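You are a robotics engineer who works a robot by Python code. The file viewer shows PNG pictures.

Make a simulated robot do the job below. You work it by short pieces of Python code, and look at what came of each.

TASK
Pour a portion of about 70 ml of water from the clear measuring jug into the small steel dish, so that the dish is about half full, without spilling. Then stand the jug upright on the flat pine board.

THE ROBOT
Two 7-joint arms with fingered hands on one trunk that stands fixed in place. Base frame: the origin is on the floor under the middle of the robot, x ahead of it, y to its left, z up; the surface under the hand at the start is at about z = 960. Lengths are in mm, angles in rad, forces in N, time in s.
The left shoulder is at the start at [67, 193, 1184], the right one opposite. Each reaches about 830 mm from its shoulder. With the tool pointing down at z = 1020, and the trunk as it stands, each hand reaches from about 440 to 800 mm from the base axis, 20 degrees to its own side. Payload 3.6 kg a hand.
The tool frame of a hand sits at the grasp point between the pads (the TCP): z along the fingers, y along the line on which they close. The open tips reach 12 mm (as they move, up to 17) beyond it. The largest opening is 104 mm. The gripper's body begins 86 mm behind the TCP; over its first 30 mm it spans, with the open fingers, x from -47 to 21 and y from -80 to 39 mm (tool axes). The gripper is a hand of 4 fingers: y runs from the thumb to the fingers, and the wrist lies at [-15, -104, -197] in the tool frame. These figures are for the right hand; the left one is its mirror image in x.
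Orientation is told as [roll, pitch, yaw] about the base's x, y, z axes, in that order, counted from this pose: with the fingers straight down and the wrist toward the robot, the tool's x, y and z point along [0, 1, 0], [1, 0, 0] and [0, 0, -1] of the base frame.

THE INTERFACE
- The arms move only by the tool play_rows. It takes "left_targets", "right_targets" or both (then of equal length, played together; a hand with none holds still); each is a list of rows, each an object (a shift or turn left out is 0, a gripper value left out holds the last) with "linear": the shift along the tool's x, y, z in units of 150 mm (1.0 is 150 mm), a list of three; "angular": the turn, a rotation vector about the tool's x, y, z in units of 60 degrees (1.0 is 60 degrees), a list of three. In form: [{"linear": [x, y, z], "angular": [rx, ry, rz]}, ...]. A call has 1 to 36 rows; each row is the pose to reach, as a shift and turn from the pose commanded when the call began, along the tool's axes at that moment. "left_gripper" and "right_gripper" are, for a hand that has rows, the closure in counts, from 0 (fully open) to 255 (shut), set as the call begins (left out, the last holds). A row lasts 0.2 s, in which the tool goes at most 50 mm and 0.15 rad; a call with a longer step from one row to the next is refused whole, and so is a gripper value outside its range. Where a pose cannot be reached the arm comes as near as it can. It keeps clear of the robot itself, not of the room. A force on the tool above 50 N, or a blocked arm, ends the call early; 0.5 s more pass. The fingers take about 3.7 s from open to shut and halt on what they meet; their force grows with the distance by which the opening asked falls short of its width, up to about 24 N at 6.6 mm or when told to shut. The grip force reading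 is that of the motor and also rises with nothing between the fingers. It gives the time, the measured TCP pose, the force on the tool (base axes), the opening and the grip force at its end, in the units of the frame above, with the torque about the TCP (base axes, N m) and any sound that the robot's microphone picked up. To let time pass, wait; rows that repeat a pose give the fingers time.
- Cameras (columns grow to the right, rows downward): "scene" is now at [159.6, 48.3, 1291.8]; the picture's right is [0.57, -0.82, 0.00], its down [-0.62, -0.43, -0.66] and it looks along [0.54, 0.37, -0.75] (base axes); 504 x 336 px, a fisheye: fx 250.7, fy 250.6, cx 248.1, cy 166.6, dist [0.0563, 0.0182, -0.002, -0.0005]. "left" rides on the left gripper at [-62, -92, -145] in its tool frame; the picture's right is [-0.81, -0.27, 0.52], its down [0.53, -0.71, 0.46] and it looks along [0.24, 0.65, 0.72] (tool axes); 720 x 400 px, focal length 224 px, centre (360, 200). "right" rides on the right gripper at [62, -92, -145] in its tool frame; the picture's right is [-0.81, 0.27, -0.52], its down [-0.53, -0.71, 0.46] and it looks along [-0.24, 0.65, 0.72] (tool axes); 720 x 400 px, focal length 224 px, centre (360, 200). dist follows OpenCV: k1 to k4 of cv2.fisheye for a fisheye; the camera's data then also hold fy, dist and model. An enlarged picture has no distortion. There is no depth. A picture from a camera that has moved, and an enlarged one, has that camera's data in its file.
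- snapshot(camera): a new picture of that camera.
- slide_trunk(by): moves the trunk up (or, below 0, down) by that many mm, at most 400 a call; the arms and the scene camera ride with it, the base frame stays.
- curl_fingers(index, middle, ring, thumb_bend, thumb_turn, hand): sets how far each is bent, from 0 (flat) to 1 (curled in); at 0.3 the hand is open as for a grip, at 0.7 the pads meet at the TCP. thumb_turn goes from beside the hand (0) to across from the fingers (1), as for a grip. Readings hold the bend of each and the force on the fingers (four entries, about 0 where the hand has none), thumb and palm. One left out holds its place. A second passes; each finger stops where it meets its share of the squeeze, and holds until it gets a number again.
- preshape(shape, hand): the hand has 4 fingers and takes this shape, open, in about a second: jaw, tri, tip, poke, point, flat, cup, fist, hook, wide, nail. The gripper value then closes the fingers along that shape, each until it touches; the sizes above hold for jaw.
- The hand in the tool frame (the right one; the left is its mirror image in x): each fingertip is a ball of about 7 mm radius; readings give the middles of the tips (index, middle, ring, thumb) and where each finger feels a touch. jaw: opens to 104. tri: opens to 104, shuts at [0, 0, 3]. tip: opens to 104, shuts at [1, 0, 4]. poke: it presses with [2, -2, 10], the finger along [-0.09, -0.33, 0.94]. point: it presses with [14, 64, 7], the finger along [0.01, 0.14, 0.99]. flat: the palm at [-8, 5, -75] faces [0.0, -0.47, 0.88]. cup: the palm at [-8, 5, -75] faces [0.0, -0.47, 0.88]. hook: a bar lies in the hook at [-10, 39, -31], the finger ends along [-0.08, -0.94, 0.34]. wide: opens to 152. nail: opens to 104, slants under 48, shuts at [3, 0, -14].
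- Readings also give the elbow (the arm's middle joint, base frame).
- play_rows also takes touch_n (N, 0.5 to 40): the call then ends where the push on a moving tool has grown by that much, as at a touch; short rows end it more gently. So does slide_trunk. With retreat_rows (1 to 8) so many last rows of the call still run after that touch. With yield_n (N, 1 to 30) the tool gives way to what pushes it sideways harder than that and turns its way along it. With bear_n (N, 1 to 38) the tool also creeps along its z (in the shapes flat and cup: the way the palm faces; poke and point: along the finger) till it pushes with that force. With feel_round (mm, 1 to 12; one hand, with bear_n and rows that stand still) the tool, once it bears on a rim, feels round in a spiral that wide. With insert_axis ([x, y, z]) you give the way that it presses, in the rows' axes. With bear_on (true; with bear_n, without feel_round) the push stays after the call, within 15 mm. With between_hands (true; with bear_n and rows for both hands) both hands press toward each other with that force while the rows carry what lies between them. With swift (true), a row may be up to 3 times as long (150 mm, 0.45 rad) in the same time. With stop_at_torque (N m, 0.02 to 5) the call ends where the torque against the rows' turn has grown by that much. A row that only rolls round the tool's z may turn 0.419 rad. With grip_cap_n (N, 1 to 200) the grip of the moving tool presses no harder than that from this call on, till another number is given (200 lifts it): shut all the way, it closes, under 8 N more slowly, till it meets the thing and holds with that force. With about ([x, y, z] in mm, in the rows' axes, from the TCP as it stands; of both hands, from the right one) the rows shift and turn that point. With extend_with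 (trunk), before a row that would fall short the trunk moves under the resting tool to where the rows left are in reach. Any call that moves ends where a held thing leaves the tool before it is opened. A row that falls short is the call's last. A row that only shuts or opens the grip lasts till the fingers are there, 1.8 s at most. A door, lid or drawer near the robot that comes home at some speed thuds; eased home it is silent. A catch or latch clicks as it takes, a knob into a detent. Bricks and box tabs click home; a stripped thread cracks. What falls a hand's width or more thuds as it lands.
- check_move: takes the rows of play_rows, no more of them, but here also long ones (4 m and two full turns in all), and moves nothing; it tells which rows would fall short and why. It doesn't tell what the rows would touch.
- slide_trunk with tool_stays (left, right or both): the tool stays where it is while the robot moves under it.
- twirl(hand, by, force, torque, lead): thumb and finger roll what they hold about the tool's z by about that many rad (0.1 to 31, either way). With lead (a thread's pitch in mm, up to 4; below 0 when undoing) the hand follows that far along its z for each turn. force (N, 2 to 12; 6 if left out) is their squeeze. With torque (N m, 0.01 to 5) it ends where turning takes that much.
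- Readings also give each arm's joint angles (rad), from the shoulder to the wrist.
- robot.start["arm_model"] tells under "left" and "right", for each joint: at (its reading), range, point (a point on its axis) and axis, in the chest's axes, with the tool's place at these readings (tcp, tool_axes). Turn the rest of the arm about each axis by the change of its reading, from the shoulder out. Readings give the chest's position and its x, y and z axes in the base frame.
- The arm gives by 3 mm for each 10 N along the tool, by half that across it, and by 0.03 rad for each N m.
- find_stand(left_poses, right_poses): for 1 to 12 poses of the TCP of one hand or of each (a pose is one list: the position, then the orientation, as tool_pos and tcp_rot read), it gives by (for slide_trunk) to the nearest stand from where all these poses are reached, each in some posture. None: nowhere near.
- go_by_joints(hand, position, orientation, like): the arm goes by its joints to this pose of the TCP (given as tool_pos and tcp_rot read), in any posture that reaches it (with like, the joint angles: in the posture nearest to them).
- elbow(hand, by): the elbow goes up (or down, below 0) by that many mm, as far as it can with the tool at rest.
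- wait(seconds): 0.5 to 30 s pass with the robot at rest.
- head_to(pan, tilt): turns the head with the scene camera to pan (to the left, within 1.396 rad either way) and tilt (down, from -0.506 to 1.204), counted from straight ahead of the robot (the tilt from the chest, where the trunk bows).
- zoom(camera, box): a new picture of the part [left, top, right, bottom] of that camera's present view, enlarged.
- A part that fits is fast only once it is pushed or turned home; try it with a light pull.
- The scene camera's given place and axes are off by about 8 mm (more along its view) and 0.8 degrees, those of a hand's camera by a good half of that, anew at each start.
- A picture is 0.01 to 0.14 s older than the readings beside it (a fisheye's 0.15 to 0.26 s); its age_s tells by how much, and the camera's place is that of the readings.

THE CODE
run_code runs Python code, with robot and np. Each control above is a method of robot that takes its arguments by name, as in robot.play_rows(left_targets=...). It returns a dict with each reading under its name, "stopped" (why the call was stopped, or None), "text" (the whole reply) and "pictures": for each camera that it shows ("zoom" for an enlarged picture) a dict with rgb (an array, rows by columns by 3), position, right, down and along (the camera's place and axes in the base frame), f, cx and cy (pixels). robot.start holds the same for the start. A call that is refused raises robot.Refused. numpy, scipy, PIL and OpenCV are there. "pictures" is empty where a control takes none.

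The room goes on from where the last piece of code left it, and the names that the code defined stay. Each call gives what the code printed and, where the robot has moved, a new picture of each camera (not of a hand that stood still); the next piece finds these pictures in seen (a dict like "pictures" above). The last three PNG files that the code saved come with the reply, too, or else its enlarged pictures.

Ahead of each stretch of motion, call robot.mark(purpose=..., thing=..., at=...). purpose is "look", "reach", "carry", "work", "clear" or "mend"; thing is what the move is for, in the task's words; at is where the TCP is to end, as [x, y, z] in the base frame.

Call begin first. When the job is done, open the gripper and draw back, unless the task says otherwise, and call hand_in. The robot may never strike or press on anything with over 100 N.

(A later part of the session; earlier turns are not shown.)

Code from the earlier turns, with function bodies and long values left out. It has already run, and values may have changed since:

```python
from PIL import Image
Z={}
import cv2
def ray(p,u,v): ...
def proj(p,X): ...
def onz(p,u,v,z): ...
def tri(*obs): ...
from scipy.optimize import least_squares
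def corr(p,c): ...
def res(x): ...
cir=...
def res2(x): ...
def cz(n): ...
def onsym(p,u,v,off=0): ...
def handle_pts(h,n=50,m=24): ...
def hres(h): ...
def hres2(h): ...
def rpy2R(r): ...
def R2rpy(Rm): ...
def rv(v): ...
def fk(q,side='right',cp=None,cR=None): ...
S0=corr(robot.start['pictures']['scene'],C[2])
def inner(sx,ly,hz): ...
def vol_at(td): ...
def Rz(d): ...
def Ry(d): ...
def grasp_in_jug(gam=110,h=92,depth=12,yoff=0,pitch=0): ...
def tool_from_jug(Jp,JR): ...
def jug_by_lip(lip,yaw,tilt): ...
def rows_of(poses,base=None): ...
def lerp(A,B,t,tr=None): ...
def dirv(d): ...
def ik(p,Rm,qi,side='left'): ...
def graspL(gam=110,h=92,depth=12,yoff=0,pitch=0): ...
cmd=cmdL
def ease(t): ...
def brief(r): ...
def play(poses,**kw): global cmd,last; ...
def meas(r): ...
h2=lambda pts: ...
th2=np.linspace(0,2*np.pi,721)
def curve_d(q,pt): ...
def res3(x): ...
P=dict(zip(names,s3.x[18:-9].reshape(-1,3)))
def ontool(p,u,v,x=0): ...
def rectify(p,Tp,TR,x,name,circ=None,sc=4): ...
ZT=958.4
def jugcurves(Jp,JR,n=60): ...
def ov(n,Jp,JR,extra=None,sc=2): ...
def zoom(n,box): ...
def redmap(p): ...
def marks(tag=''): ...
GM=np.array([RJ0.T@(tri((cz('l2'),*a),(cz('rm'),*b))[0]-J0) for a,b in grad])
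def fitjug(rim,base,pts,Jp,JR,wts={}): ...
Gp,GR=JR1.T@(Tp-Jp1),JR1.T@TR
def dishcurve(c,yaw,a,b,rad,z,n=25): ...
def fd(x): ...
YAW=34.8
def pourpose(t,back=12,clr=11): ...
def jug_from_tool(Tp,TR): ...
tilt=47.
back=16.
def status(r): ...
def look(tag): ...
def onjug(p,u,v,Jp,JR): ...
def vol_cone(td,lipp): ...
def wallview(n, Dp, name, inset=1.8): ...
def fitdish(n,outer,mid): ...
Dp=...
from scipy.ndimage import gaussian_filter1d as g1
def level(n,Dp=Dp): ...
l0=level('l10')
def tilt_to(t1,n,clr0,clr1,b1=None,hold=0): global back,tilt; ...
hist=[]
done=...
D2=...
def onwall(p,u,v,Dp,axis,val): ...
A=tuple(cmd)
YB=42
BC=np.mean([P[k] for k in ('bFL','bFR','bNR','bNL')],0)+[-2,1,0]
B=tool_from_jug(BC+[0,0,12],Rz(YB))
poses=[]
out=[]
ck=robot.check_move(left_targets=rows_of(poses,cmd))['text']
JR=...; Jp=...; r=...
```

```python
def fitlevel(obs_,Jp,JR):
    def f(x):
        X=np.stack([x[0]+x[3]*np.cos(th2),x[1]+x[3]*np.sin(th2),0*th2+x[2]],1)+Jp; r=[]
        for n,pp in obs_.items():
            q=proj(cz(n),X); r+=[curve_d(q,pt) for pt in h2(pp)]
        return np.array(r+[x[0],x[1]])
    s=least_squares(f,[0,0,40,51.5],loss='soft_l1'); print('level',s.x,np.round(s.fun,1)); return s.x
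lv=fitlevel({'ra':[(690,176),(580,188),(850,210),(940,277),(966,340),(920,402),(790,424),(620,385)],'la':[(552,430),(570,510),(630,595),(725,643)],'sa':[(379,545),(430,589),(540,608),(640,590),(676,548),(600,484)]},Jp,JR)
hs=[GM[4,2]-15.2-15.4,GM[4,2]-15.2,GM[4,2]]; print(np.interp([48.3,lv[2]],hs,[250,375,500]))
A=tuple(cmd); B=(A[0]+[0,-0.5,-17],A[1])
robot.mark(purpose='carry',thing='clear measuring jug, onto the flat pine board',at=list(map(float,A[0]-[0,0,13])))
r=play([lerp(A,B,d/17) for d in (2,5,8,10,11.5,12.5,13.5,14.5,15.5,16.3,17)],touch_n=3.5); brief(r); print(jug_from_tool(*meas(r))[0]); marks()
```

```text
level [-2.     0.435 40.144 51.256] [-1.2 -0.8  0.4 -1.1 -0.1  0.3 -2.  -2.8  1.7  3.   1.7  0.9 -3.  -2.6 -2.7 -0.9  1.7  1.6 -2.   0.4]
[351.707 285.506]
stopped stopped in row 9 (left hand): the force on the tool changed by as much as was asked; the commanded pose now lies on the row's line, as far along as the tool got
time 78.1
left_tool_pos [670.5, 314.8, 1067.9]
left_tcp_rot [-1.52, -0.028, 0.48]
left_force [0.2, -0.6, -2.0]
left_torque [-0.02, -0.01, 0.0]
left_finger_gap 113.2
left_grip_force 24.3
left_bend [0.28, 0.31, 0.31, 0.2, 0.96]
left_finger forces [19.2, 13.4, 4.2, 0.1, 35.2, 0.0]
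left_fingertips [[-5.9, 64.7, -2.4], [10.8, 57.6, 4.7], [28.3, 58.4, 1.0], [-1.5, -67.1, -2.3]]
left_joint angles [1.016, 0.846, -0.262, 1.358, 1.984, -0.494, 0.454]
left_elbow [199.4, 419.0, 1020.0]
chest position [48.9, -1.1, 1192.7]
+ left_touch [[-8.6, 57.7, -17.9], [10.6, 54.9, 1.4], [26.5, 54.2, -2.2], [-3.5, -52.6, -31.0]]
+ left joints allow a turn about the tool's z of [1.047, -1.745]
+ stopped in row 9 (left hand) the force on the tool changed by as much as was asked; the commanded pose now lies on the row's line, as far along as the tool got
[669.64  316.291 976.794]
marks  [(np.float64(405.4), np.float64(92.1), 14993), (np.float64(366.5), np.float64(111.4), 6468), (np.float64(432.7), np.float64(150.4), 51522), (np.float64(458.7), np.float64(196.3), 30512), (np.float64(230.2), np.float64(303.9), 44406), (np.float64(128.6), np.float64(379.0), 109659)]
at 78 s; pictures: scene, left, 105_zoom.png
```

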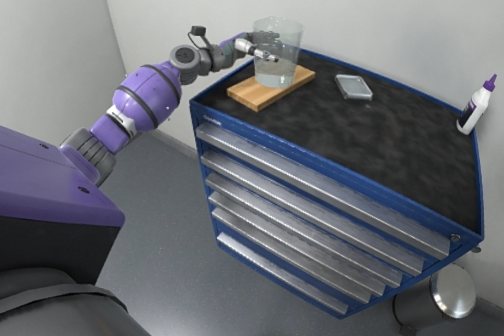

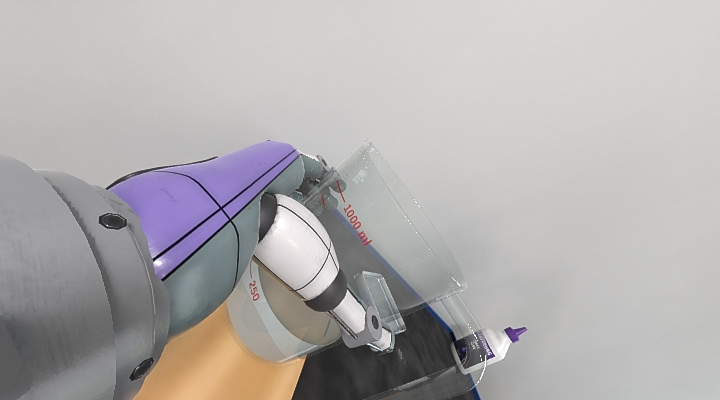

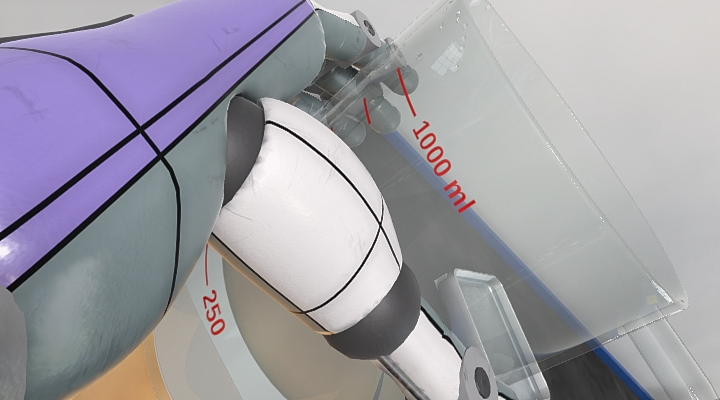

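```python
print('wall',onz(S0,142,133,0),onz(S0,65,197,0))
A=(cmd[0]+[0,0,-0.6],cmd[1].copy())
zh=A[1][:,2]*[1,1,0]; zh/=np.linalg.norm(zh)
B=(A[0]-150*zh+[0,0,60],A[1])
poses=[(A[0]-150*zh*ease(t)+np.array([0,0,60])*ease(t)**2,A[1]) for t in np.linspace(0,1,13)[1:]]
ck=robot.check_move(left_targets=rows_of(poses,cmd))['text']; print(ck)
robot.mark(purpose='clear',thing='clear measuring jug',at=list(map(float,B[0])))
r=play([A]*5,left_gripper=0); brief(r)
if 'every row' in ck and r['left_finger_gap']>145 and max(r['left_finger forces'])<1 and onz(S0,65,197,0)[1]>800:
    r=play(poses); brief(r)
zoom('rb2',[30,30,240,185]);zoom('sb2',[215,5,335,125]);zoom('rd2',[190,105,330,215])
```

```text
wall [ 905.089 1599.646    0.   ] [ 118.383 1586.089    0.   ]
every row is in reach
left fingertips at the last pose, as now bent (base frame): [[658.0, 478.0, 1135.0], [655.0, 470.0, 1117.0], [653.0, 474.0, 1101.0], [540.0, 418.0, 1127.0]]
stopped None
time 80.3
left_tool_pos [670.0, 314.6, 1067.7]
left_tcp_rot [-1.524, -0.027, 0.477]
left_force [0.3, 0.3, 0.6]
left_torque [0.0, -0.01, -0.01]
left_finger_gap 151.9
left_grip_force 0.0
left_bend [0.14, 0.16, 0.13, 0.0, 1.0]
left_finger forces [0.0, 0.0, 0.0, 0.1, 0.0, 0.0]
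left_fingertips [[-6.1, 82.7, -14.0], [11.5, 83.0, -11.9], [26.7, 83.1, -17.6], [-0.9, -82.8, -15.0]]
left_joint angles [1.012, 0.846, -0.26, 1.36, 1.984, -0.49, 0.454]
left_elbow [199.4, 419.0, 1020.0]
chest position [48.7, -1.2, 1192.7]
+ left_mean force [-0.19, -0.3, 0.07]
+ right_mean force [-0.04, 0.2, 0.27]
+ left joints allow a turn about the tool's z of [1.047, -1.745]
stopped None
time 83.0
left_tool_pos [601.6, 447.6, 1126.4]
left_tcp_rot [-1.524, -0.027, 0.477]
left_force [0.0, 0.8, 0.1]
left_torque [-0.01, 0.0, 0.01]
left_finger_gap 151.9
left_grip_force 0.0
left_bend [0.14, 0.16, 0.13, 0.0, 1.0]
left_finger forces [0.1, 0.0, 0.1, 0.0, 0.1, 0.0]
left_fingertips [[-6.1, 82.7, -14.0], [11.5, 83.0, -11.9], [26.7, 83.1, -17.6], [-0.9, -82.8, -15.0]]
left_joint angles [0.894, 1.056, 0.037, 1.241, 2.204, -0.81, 0.356]
left_elbow [156.3, 467.1, 1054.2]
chest position [48.8, -1.2, 1192.5]
+ left joints allow a turn about the tool's z of [1.047, -1.571]
at 83 s; pictures: scene, left, 110_zoom.png, 111_zoom.png, 112_zoom.png
```

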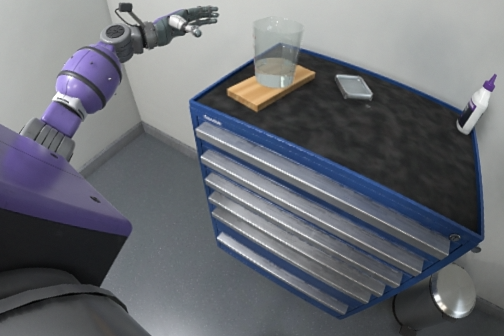

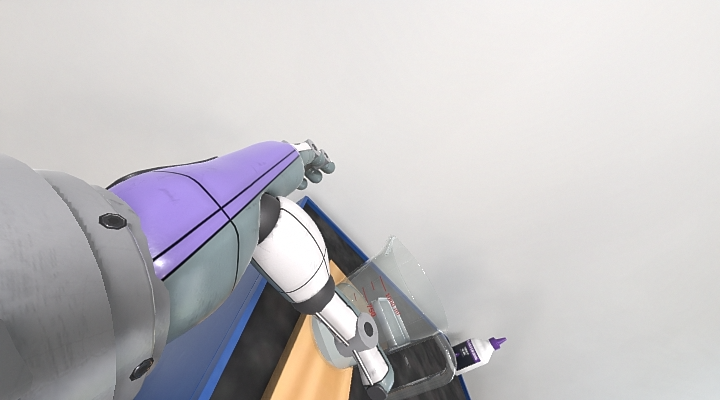

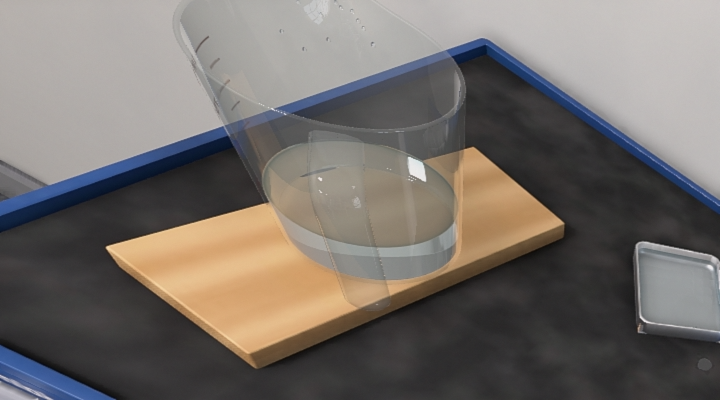

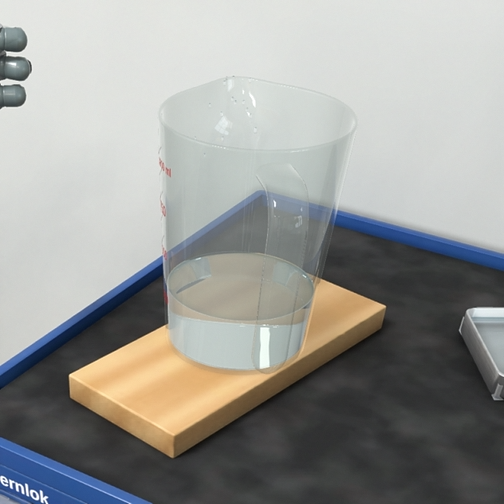

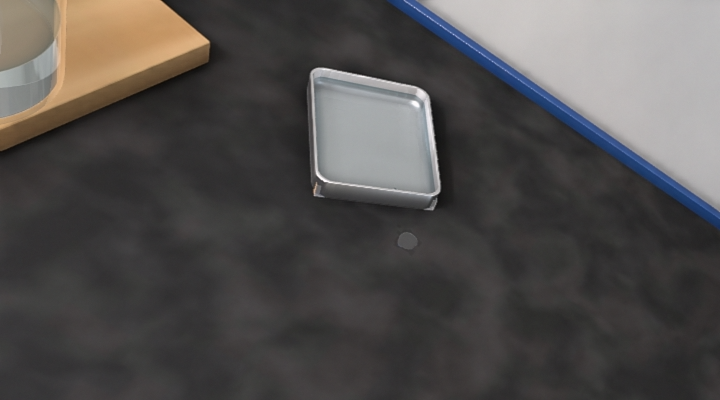

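```python
a=onz(cz('rd2'),397,241,958);b=onz(cz('rd2'),418,241,958);print('spot',(a+b)/2,np.linalg.norm(a-b))
c0=onwall(cz('l13'),*h2([(516,166)])[0],Dp,1,38.5);c1=onwall(cz('l13'),*h2([(667,155)])[0],Dp,1,38.5);print('water depth',c0,c1,c1[2]-c0[2],(c1[2]-c0[2])*96.5*76.5/1000)
print('board',[onz(cz('rb2'),u,v,976) for u,v in [(473,147),(565,225),(251,355),(106,247)]])
print('dish',onz(cz('rd2'),374,133,977))
```

```text
spot [740.569  70.881 958.   ] 14.187789767715602
water depth [ 47.701  38.5   -14.603] [47.745 38.5   -3.353] 11.250224121809026 83.05196702322469
board [array([798.58, 341.02, 976.  ]), array([779.385, 240.835, 976.   ]), array([543.864, 284.746, 976.   ]), array([561.963, 384.693, 976.   ])]
dish [790.728 130.579 977.   ]
at 83 s; pictures: none, as the robot has not moved
```

```python
zoom('sc',[245,45,305,100]);zoom('rc',[90,72,185,135]);zoom('lc',[300,255,430,385])
for n in ('sc','rc','lc'): Image.fromarray(cv2.resize(Z[n]['rgb'],None,fx=2,fy=2,interpolation=cv2.INTER_CUBIC)).save(n+'.png')
```

```text
at 83 s; pictures: sc.png, rc.png, lc.png
```

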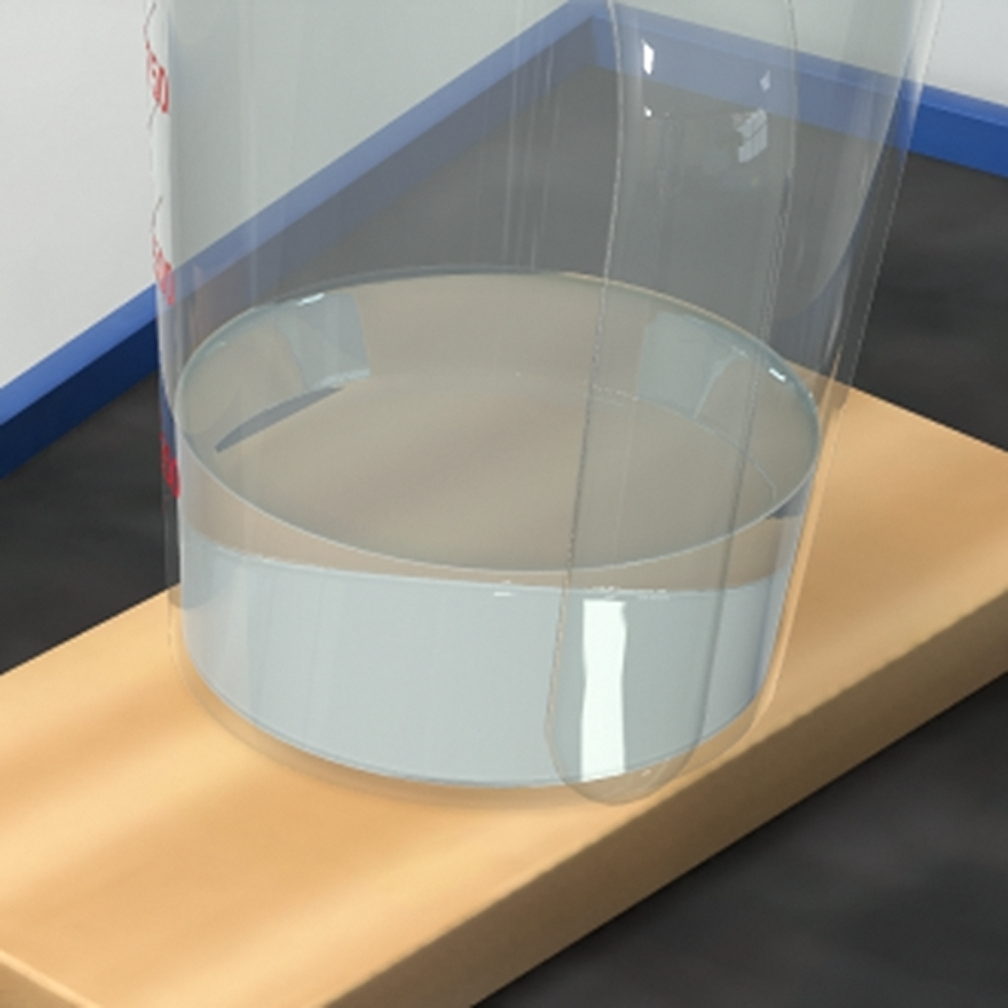

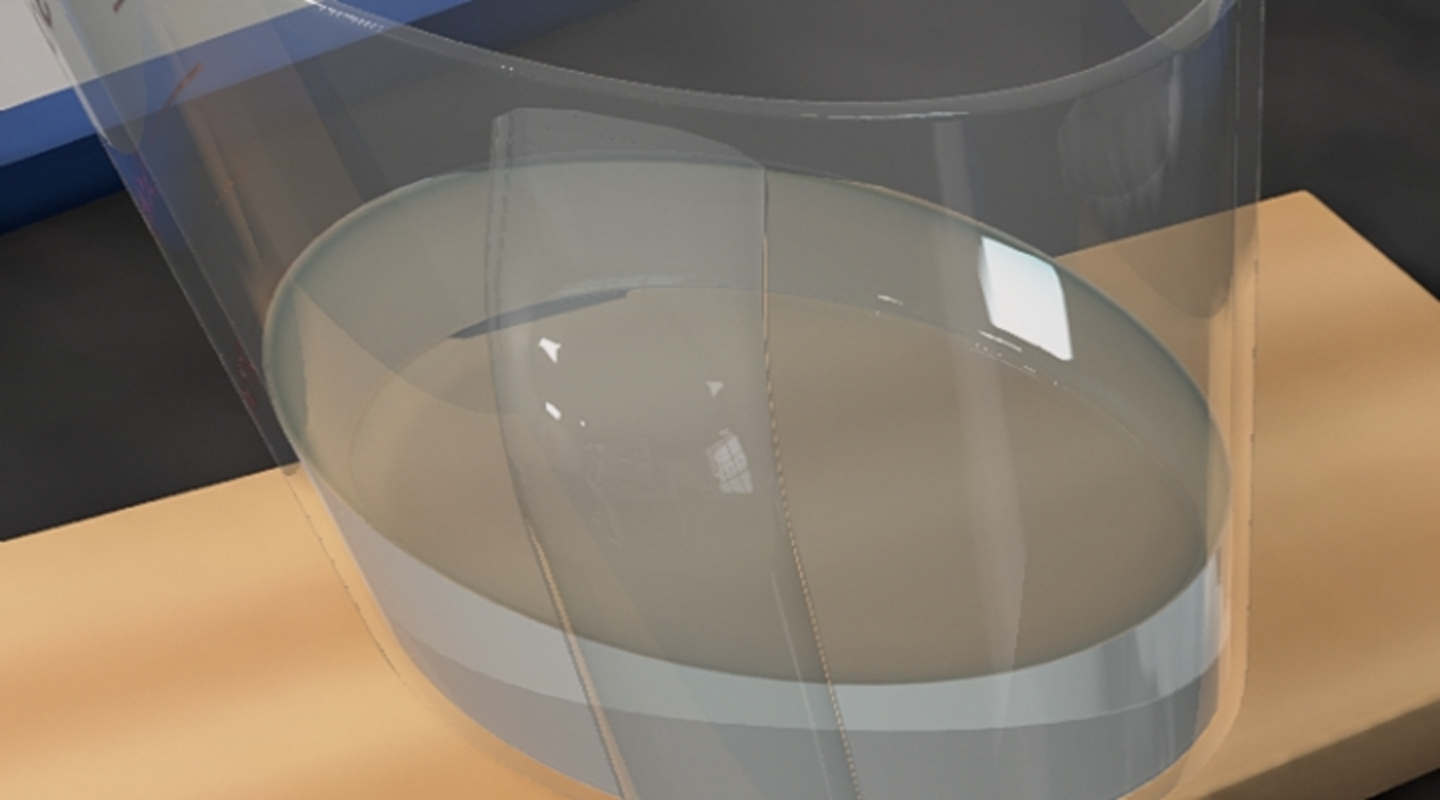

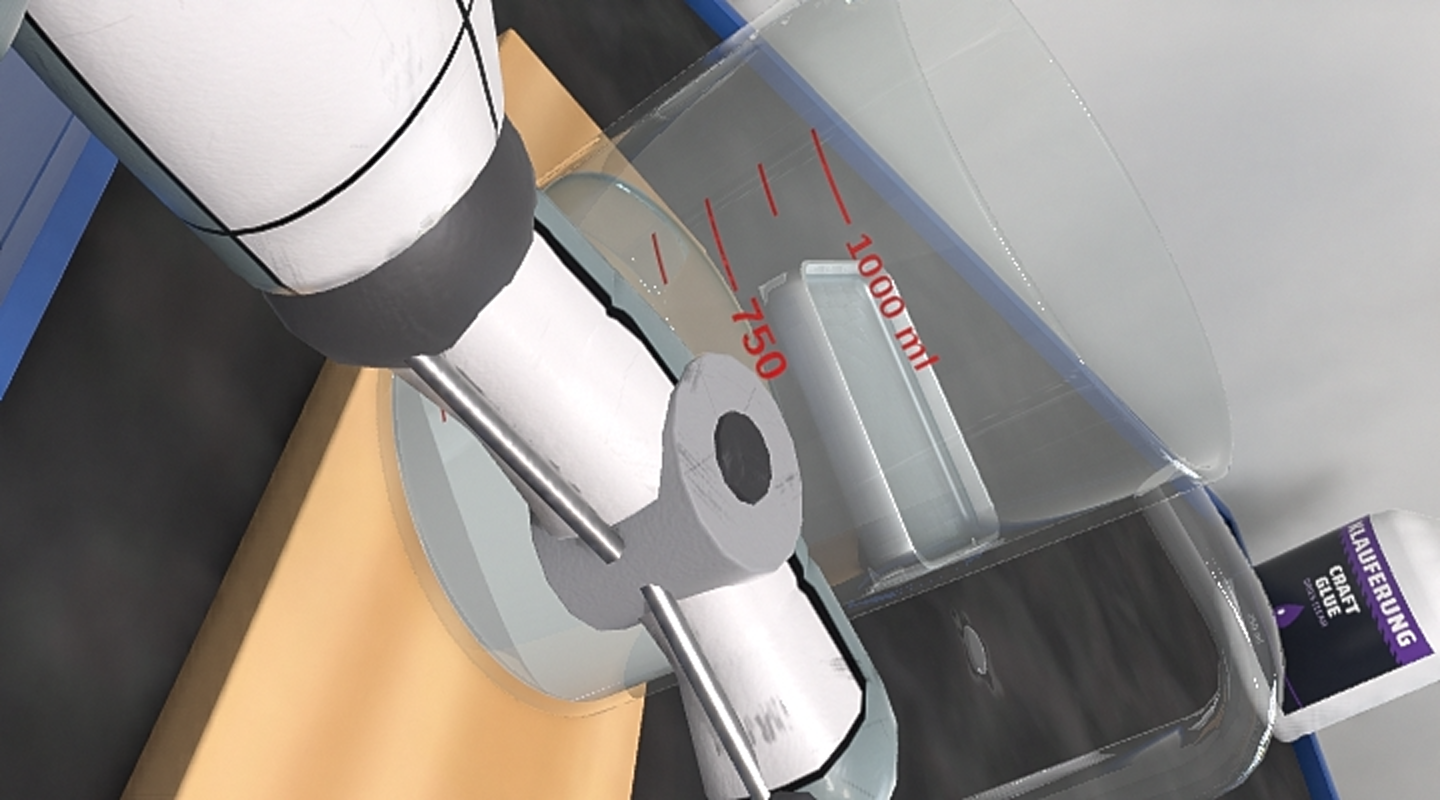

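```python
def column(n,top,bot,c0):
    def f(x):
        r=[]
        for pp,h in ((top,x[3]),(bot,0)):
            Rk=49.0+0.064*h
            q=proj(cz(n),np.stack([x[0]+Rk*np.cos(th2),x[1]+Rk*np.sin(th2),0*th2+x[2]+h],1)); r+=[curve_d(q,pt) for pt in pp]
        return np.array(r)
    s=least_squares(f,c0,loss='soft_l1'); h=s.x[3]; print(s.x,np.round(s.fun,1)); return np.pi*(49+0.032*h)**2*h/1000
v1=column('sc',h2([(178,400),(240,498),(400,558),(540,571),(700,547),(820,430),(740,325),(600,276),(460,264),(300,290)]),h2([(240,724),(350,768),(500,786),(700,752)]),[670,314,980,36])
v0=column('sh',cir['wat']['sh'],[(88,315),(130,384),(200,415),(270,423),(325,409)],[577,90,963,45])
print(v0,v1,v0-v1)
```

```text
[672.838 315.355 978.138  38.283] [-0.5  0.5 -0.2  0.1  0.3 -1.4  0.6  0.5  0.3 -0.5  2.7 -0.7 -2.3  1.8]
[572.995  90.212 964.916  44.753] [-0.3 -2.6  6.7  0.6 -7.3 -0.   0.  -1.   0.3 -1.4  0.3  3.5]
357.5923433287028 303.38671425610755 54.20562907259523
at 83 s; pictures: none, as the robot has not moved
```

```python
for n in ('sh','rh','lh'): Image.fromarray(cv2.resize(Z[n]['rgb'],None,fx=2,fy=2,interpolation=cv2.INTER_CUBIC)).save(n+'.png')
```

```text
at 83 s; pictures: sh.png, rh.png, lh.png
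```

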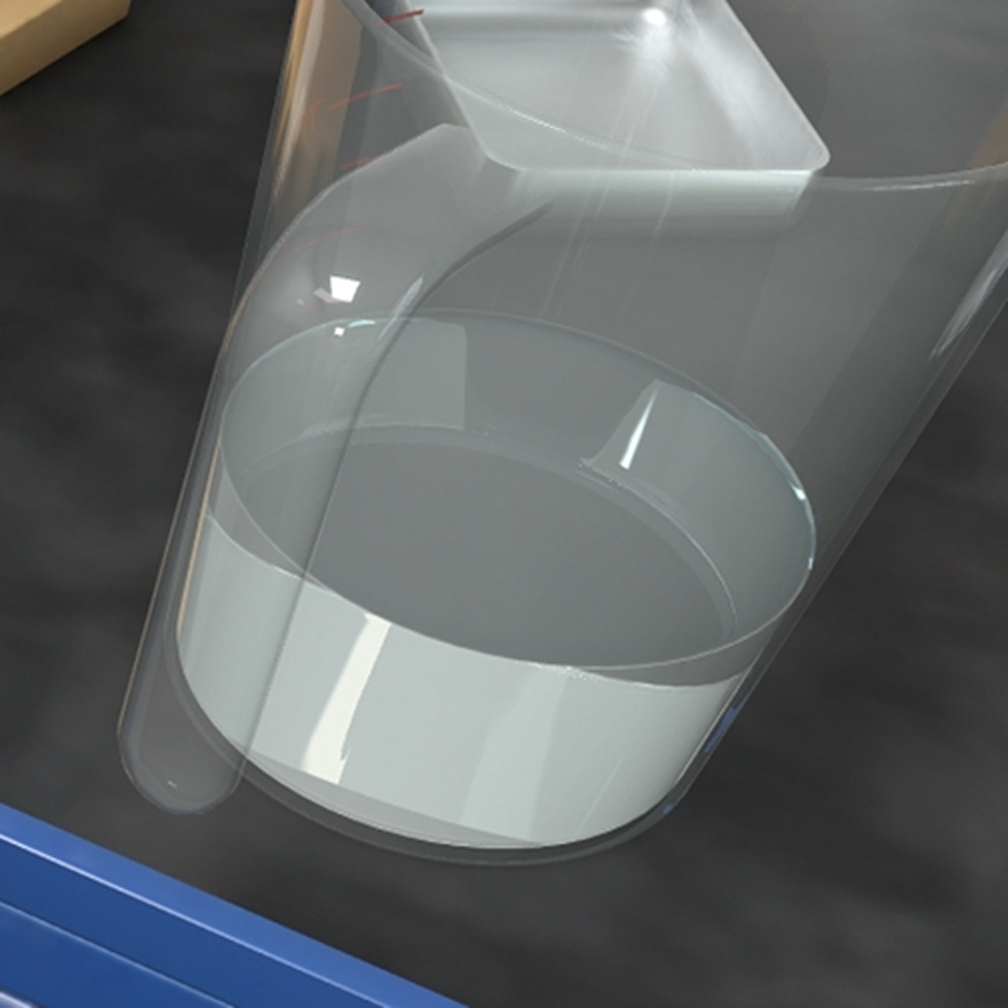

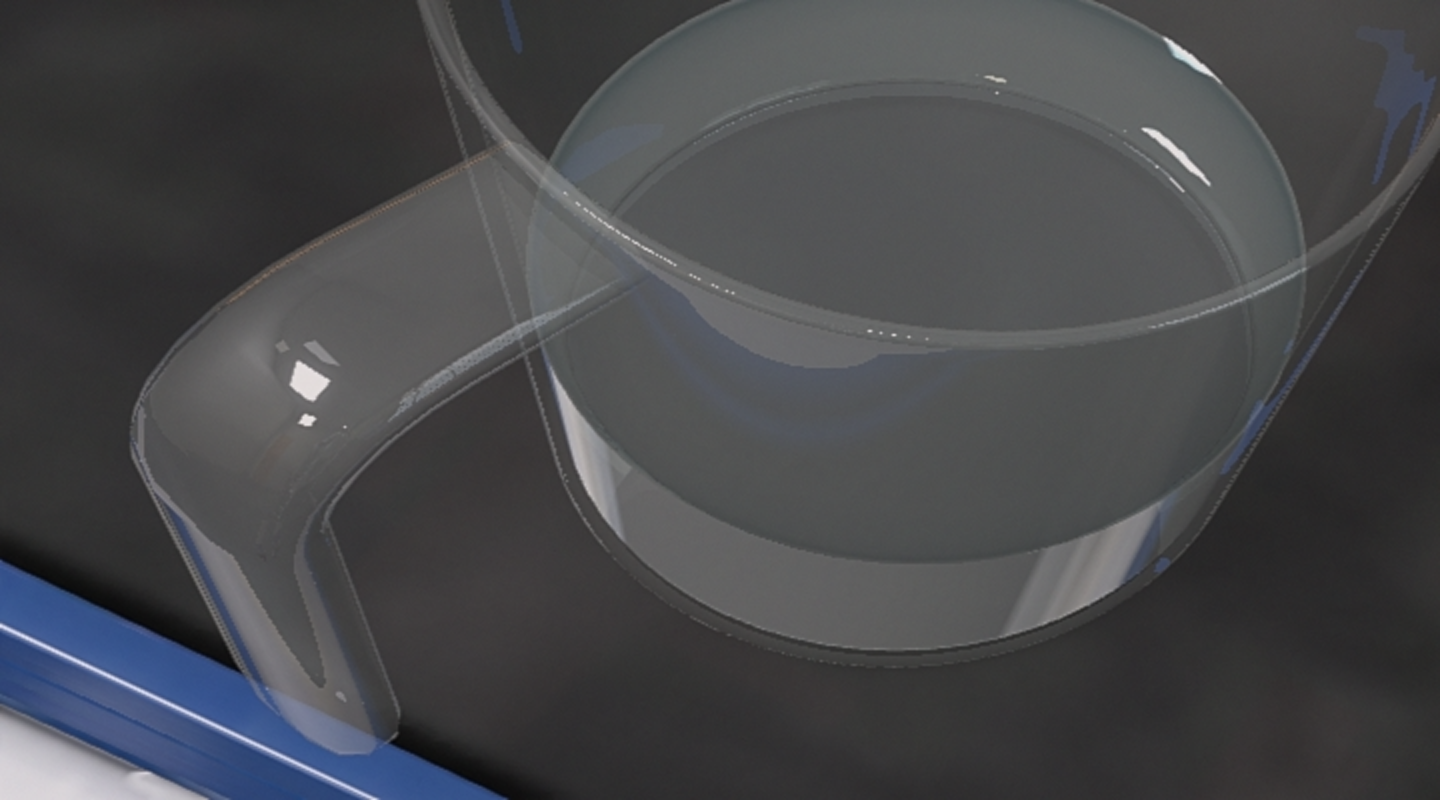

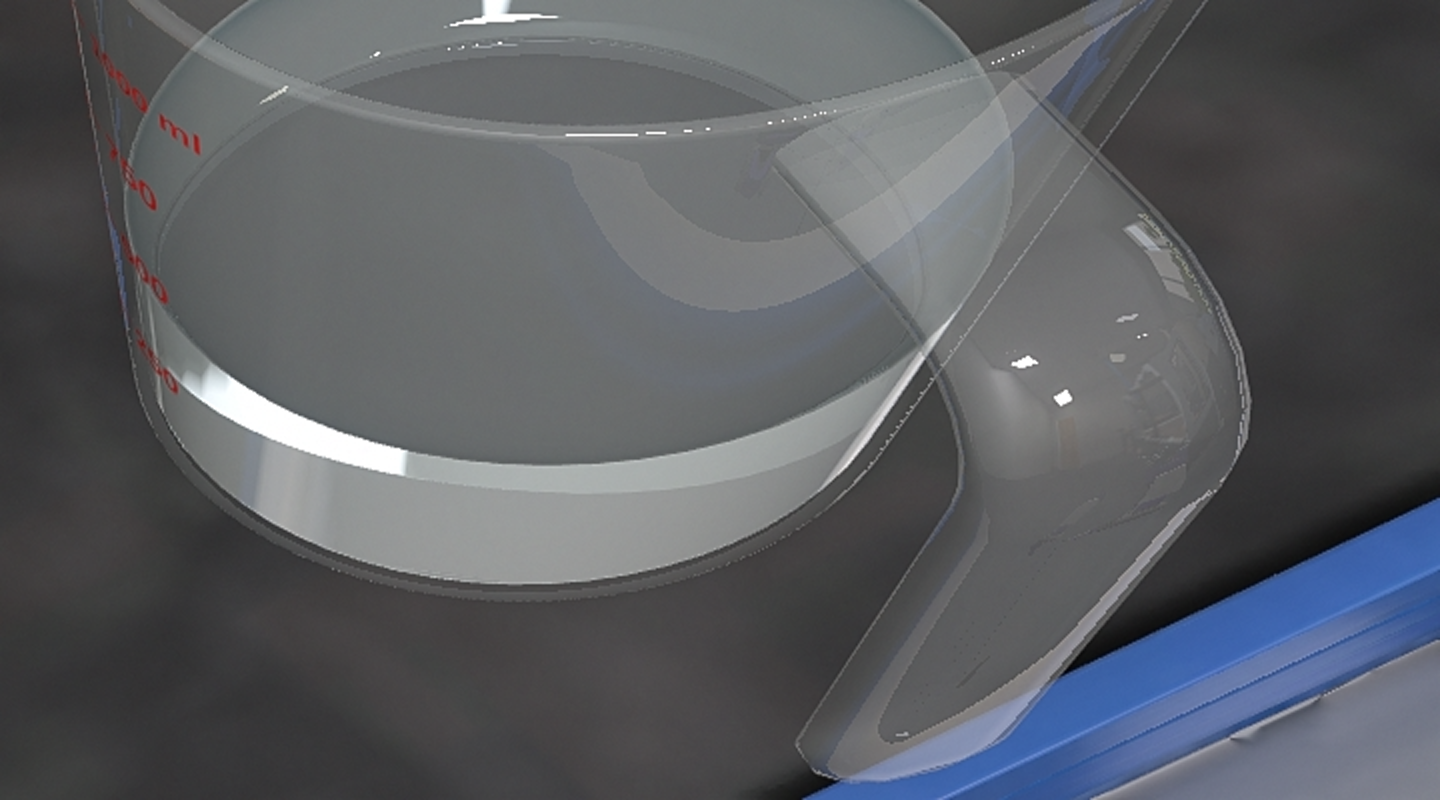

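```python
v0s=column('sh',h2([(220,440),(250,526),(380,618),(590,667),(700,655),(815,545),(765,433),(680,372),(560,326),(440,310),(300,336)]),h2([(176,630),(200,705),(330,811),(430,842),(510,848),(620,830)]),[577,90,963,45])
v0r=column('rh',h2([(527,260),(600,428),(750,531),(930,562),(1100,531),(1304,255),(1215,76),(1110,7),(700,14),(600,87)]),h2([(625,540),(750,620),(900,648),(1000,637),(1120,587)]),[577,90,963,45])
v0l=column('lh',h2([(124,210),(200,355),(400,449),(545,464),(750,432),(950,315),(1014,160),(950,27),(220,23)]),h2([(162,405),(250,509),(400,571),(520,583),(700,557),(820,489)]),[577,90,963,45])
v1r=column('rc',h2([(264,355),(350,502),(520,612),(700,668),(880,684),(1100,644),(1230,485),(1150,335),(1000,230),(800,168),(640,154),(400,187)]),h2([(420,672),(500,740),(600,790),(1150,777),(1200,730)]),[670,314,980,36])
print(v0s,v0r,v0l,'->',v1,v1r)
```

```text
[578.558  90.642 959.469  46.604] [-0.1  2.  -0.3 -0.8 -0.5  0.1  0.8  0.  -0.3 -0.4 -0.8  0.7 -0.3  0.2 -0.1 -0.7  1.3]
[577.638  90.968 958.403  46.666] [ 0.4 -1.9 -0.2  0.1  1.2 -0.9 -0.3 -0.   0.2  0.4  0.2 -0.9 -0.2  0.4  0.9]
[577.496  89.779 959.687  46.72 ] [ 0.4  1.3  0.5 -0.1 -1.  -0.4  0.4  0.3 -0.8 -1.4  0.2  0.1 -0.4  1.  -0.4]
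[672.206 316.775 976.153  37.813] [-0.2 -2.8 -0.9  0.1  0.1  1.   0.6 -1.2  1.2 -0.  -1.7  1.   0.8  0.8  0.1 -0.6 -0.5]
373.25960618168 373.7854150944383 374.23971126887665 -> 303.38671425610755 299.4863154898633
at 83 s; pictures: none, as the robot has not moved
```

Request:
hand_in()

```text
Handed in.
```

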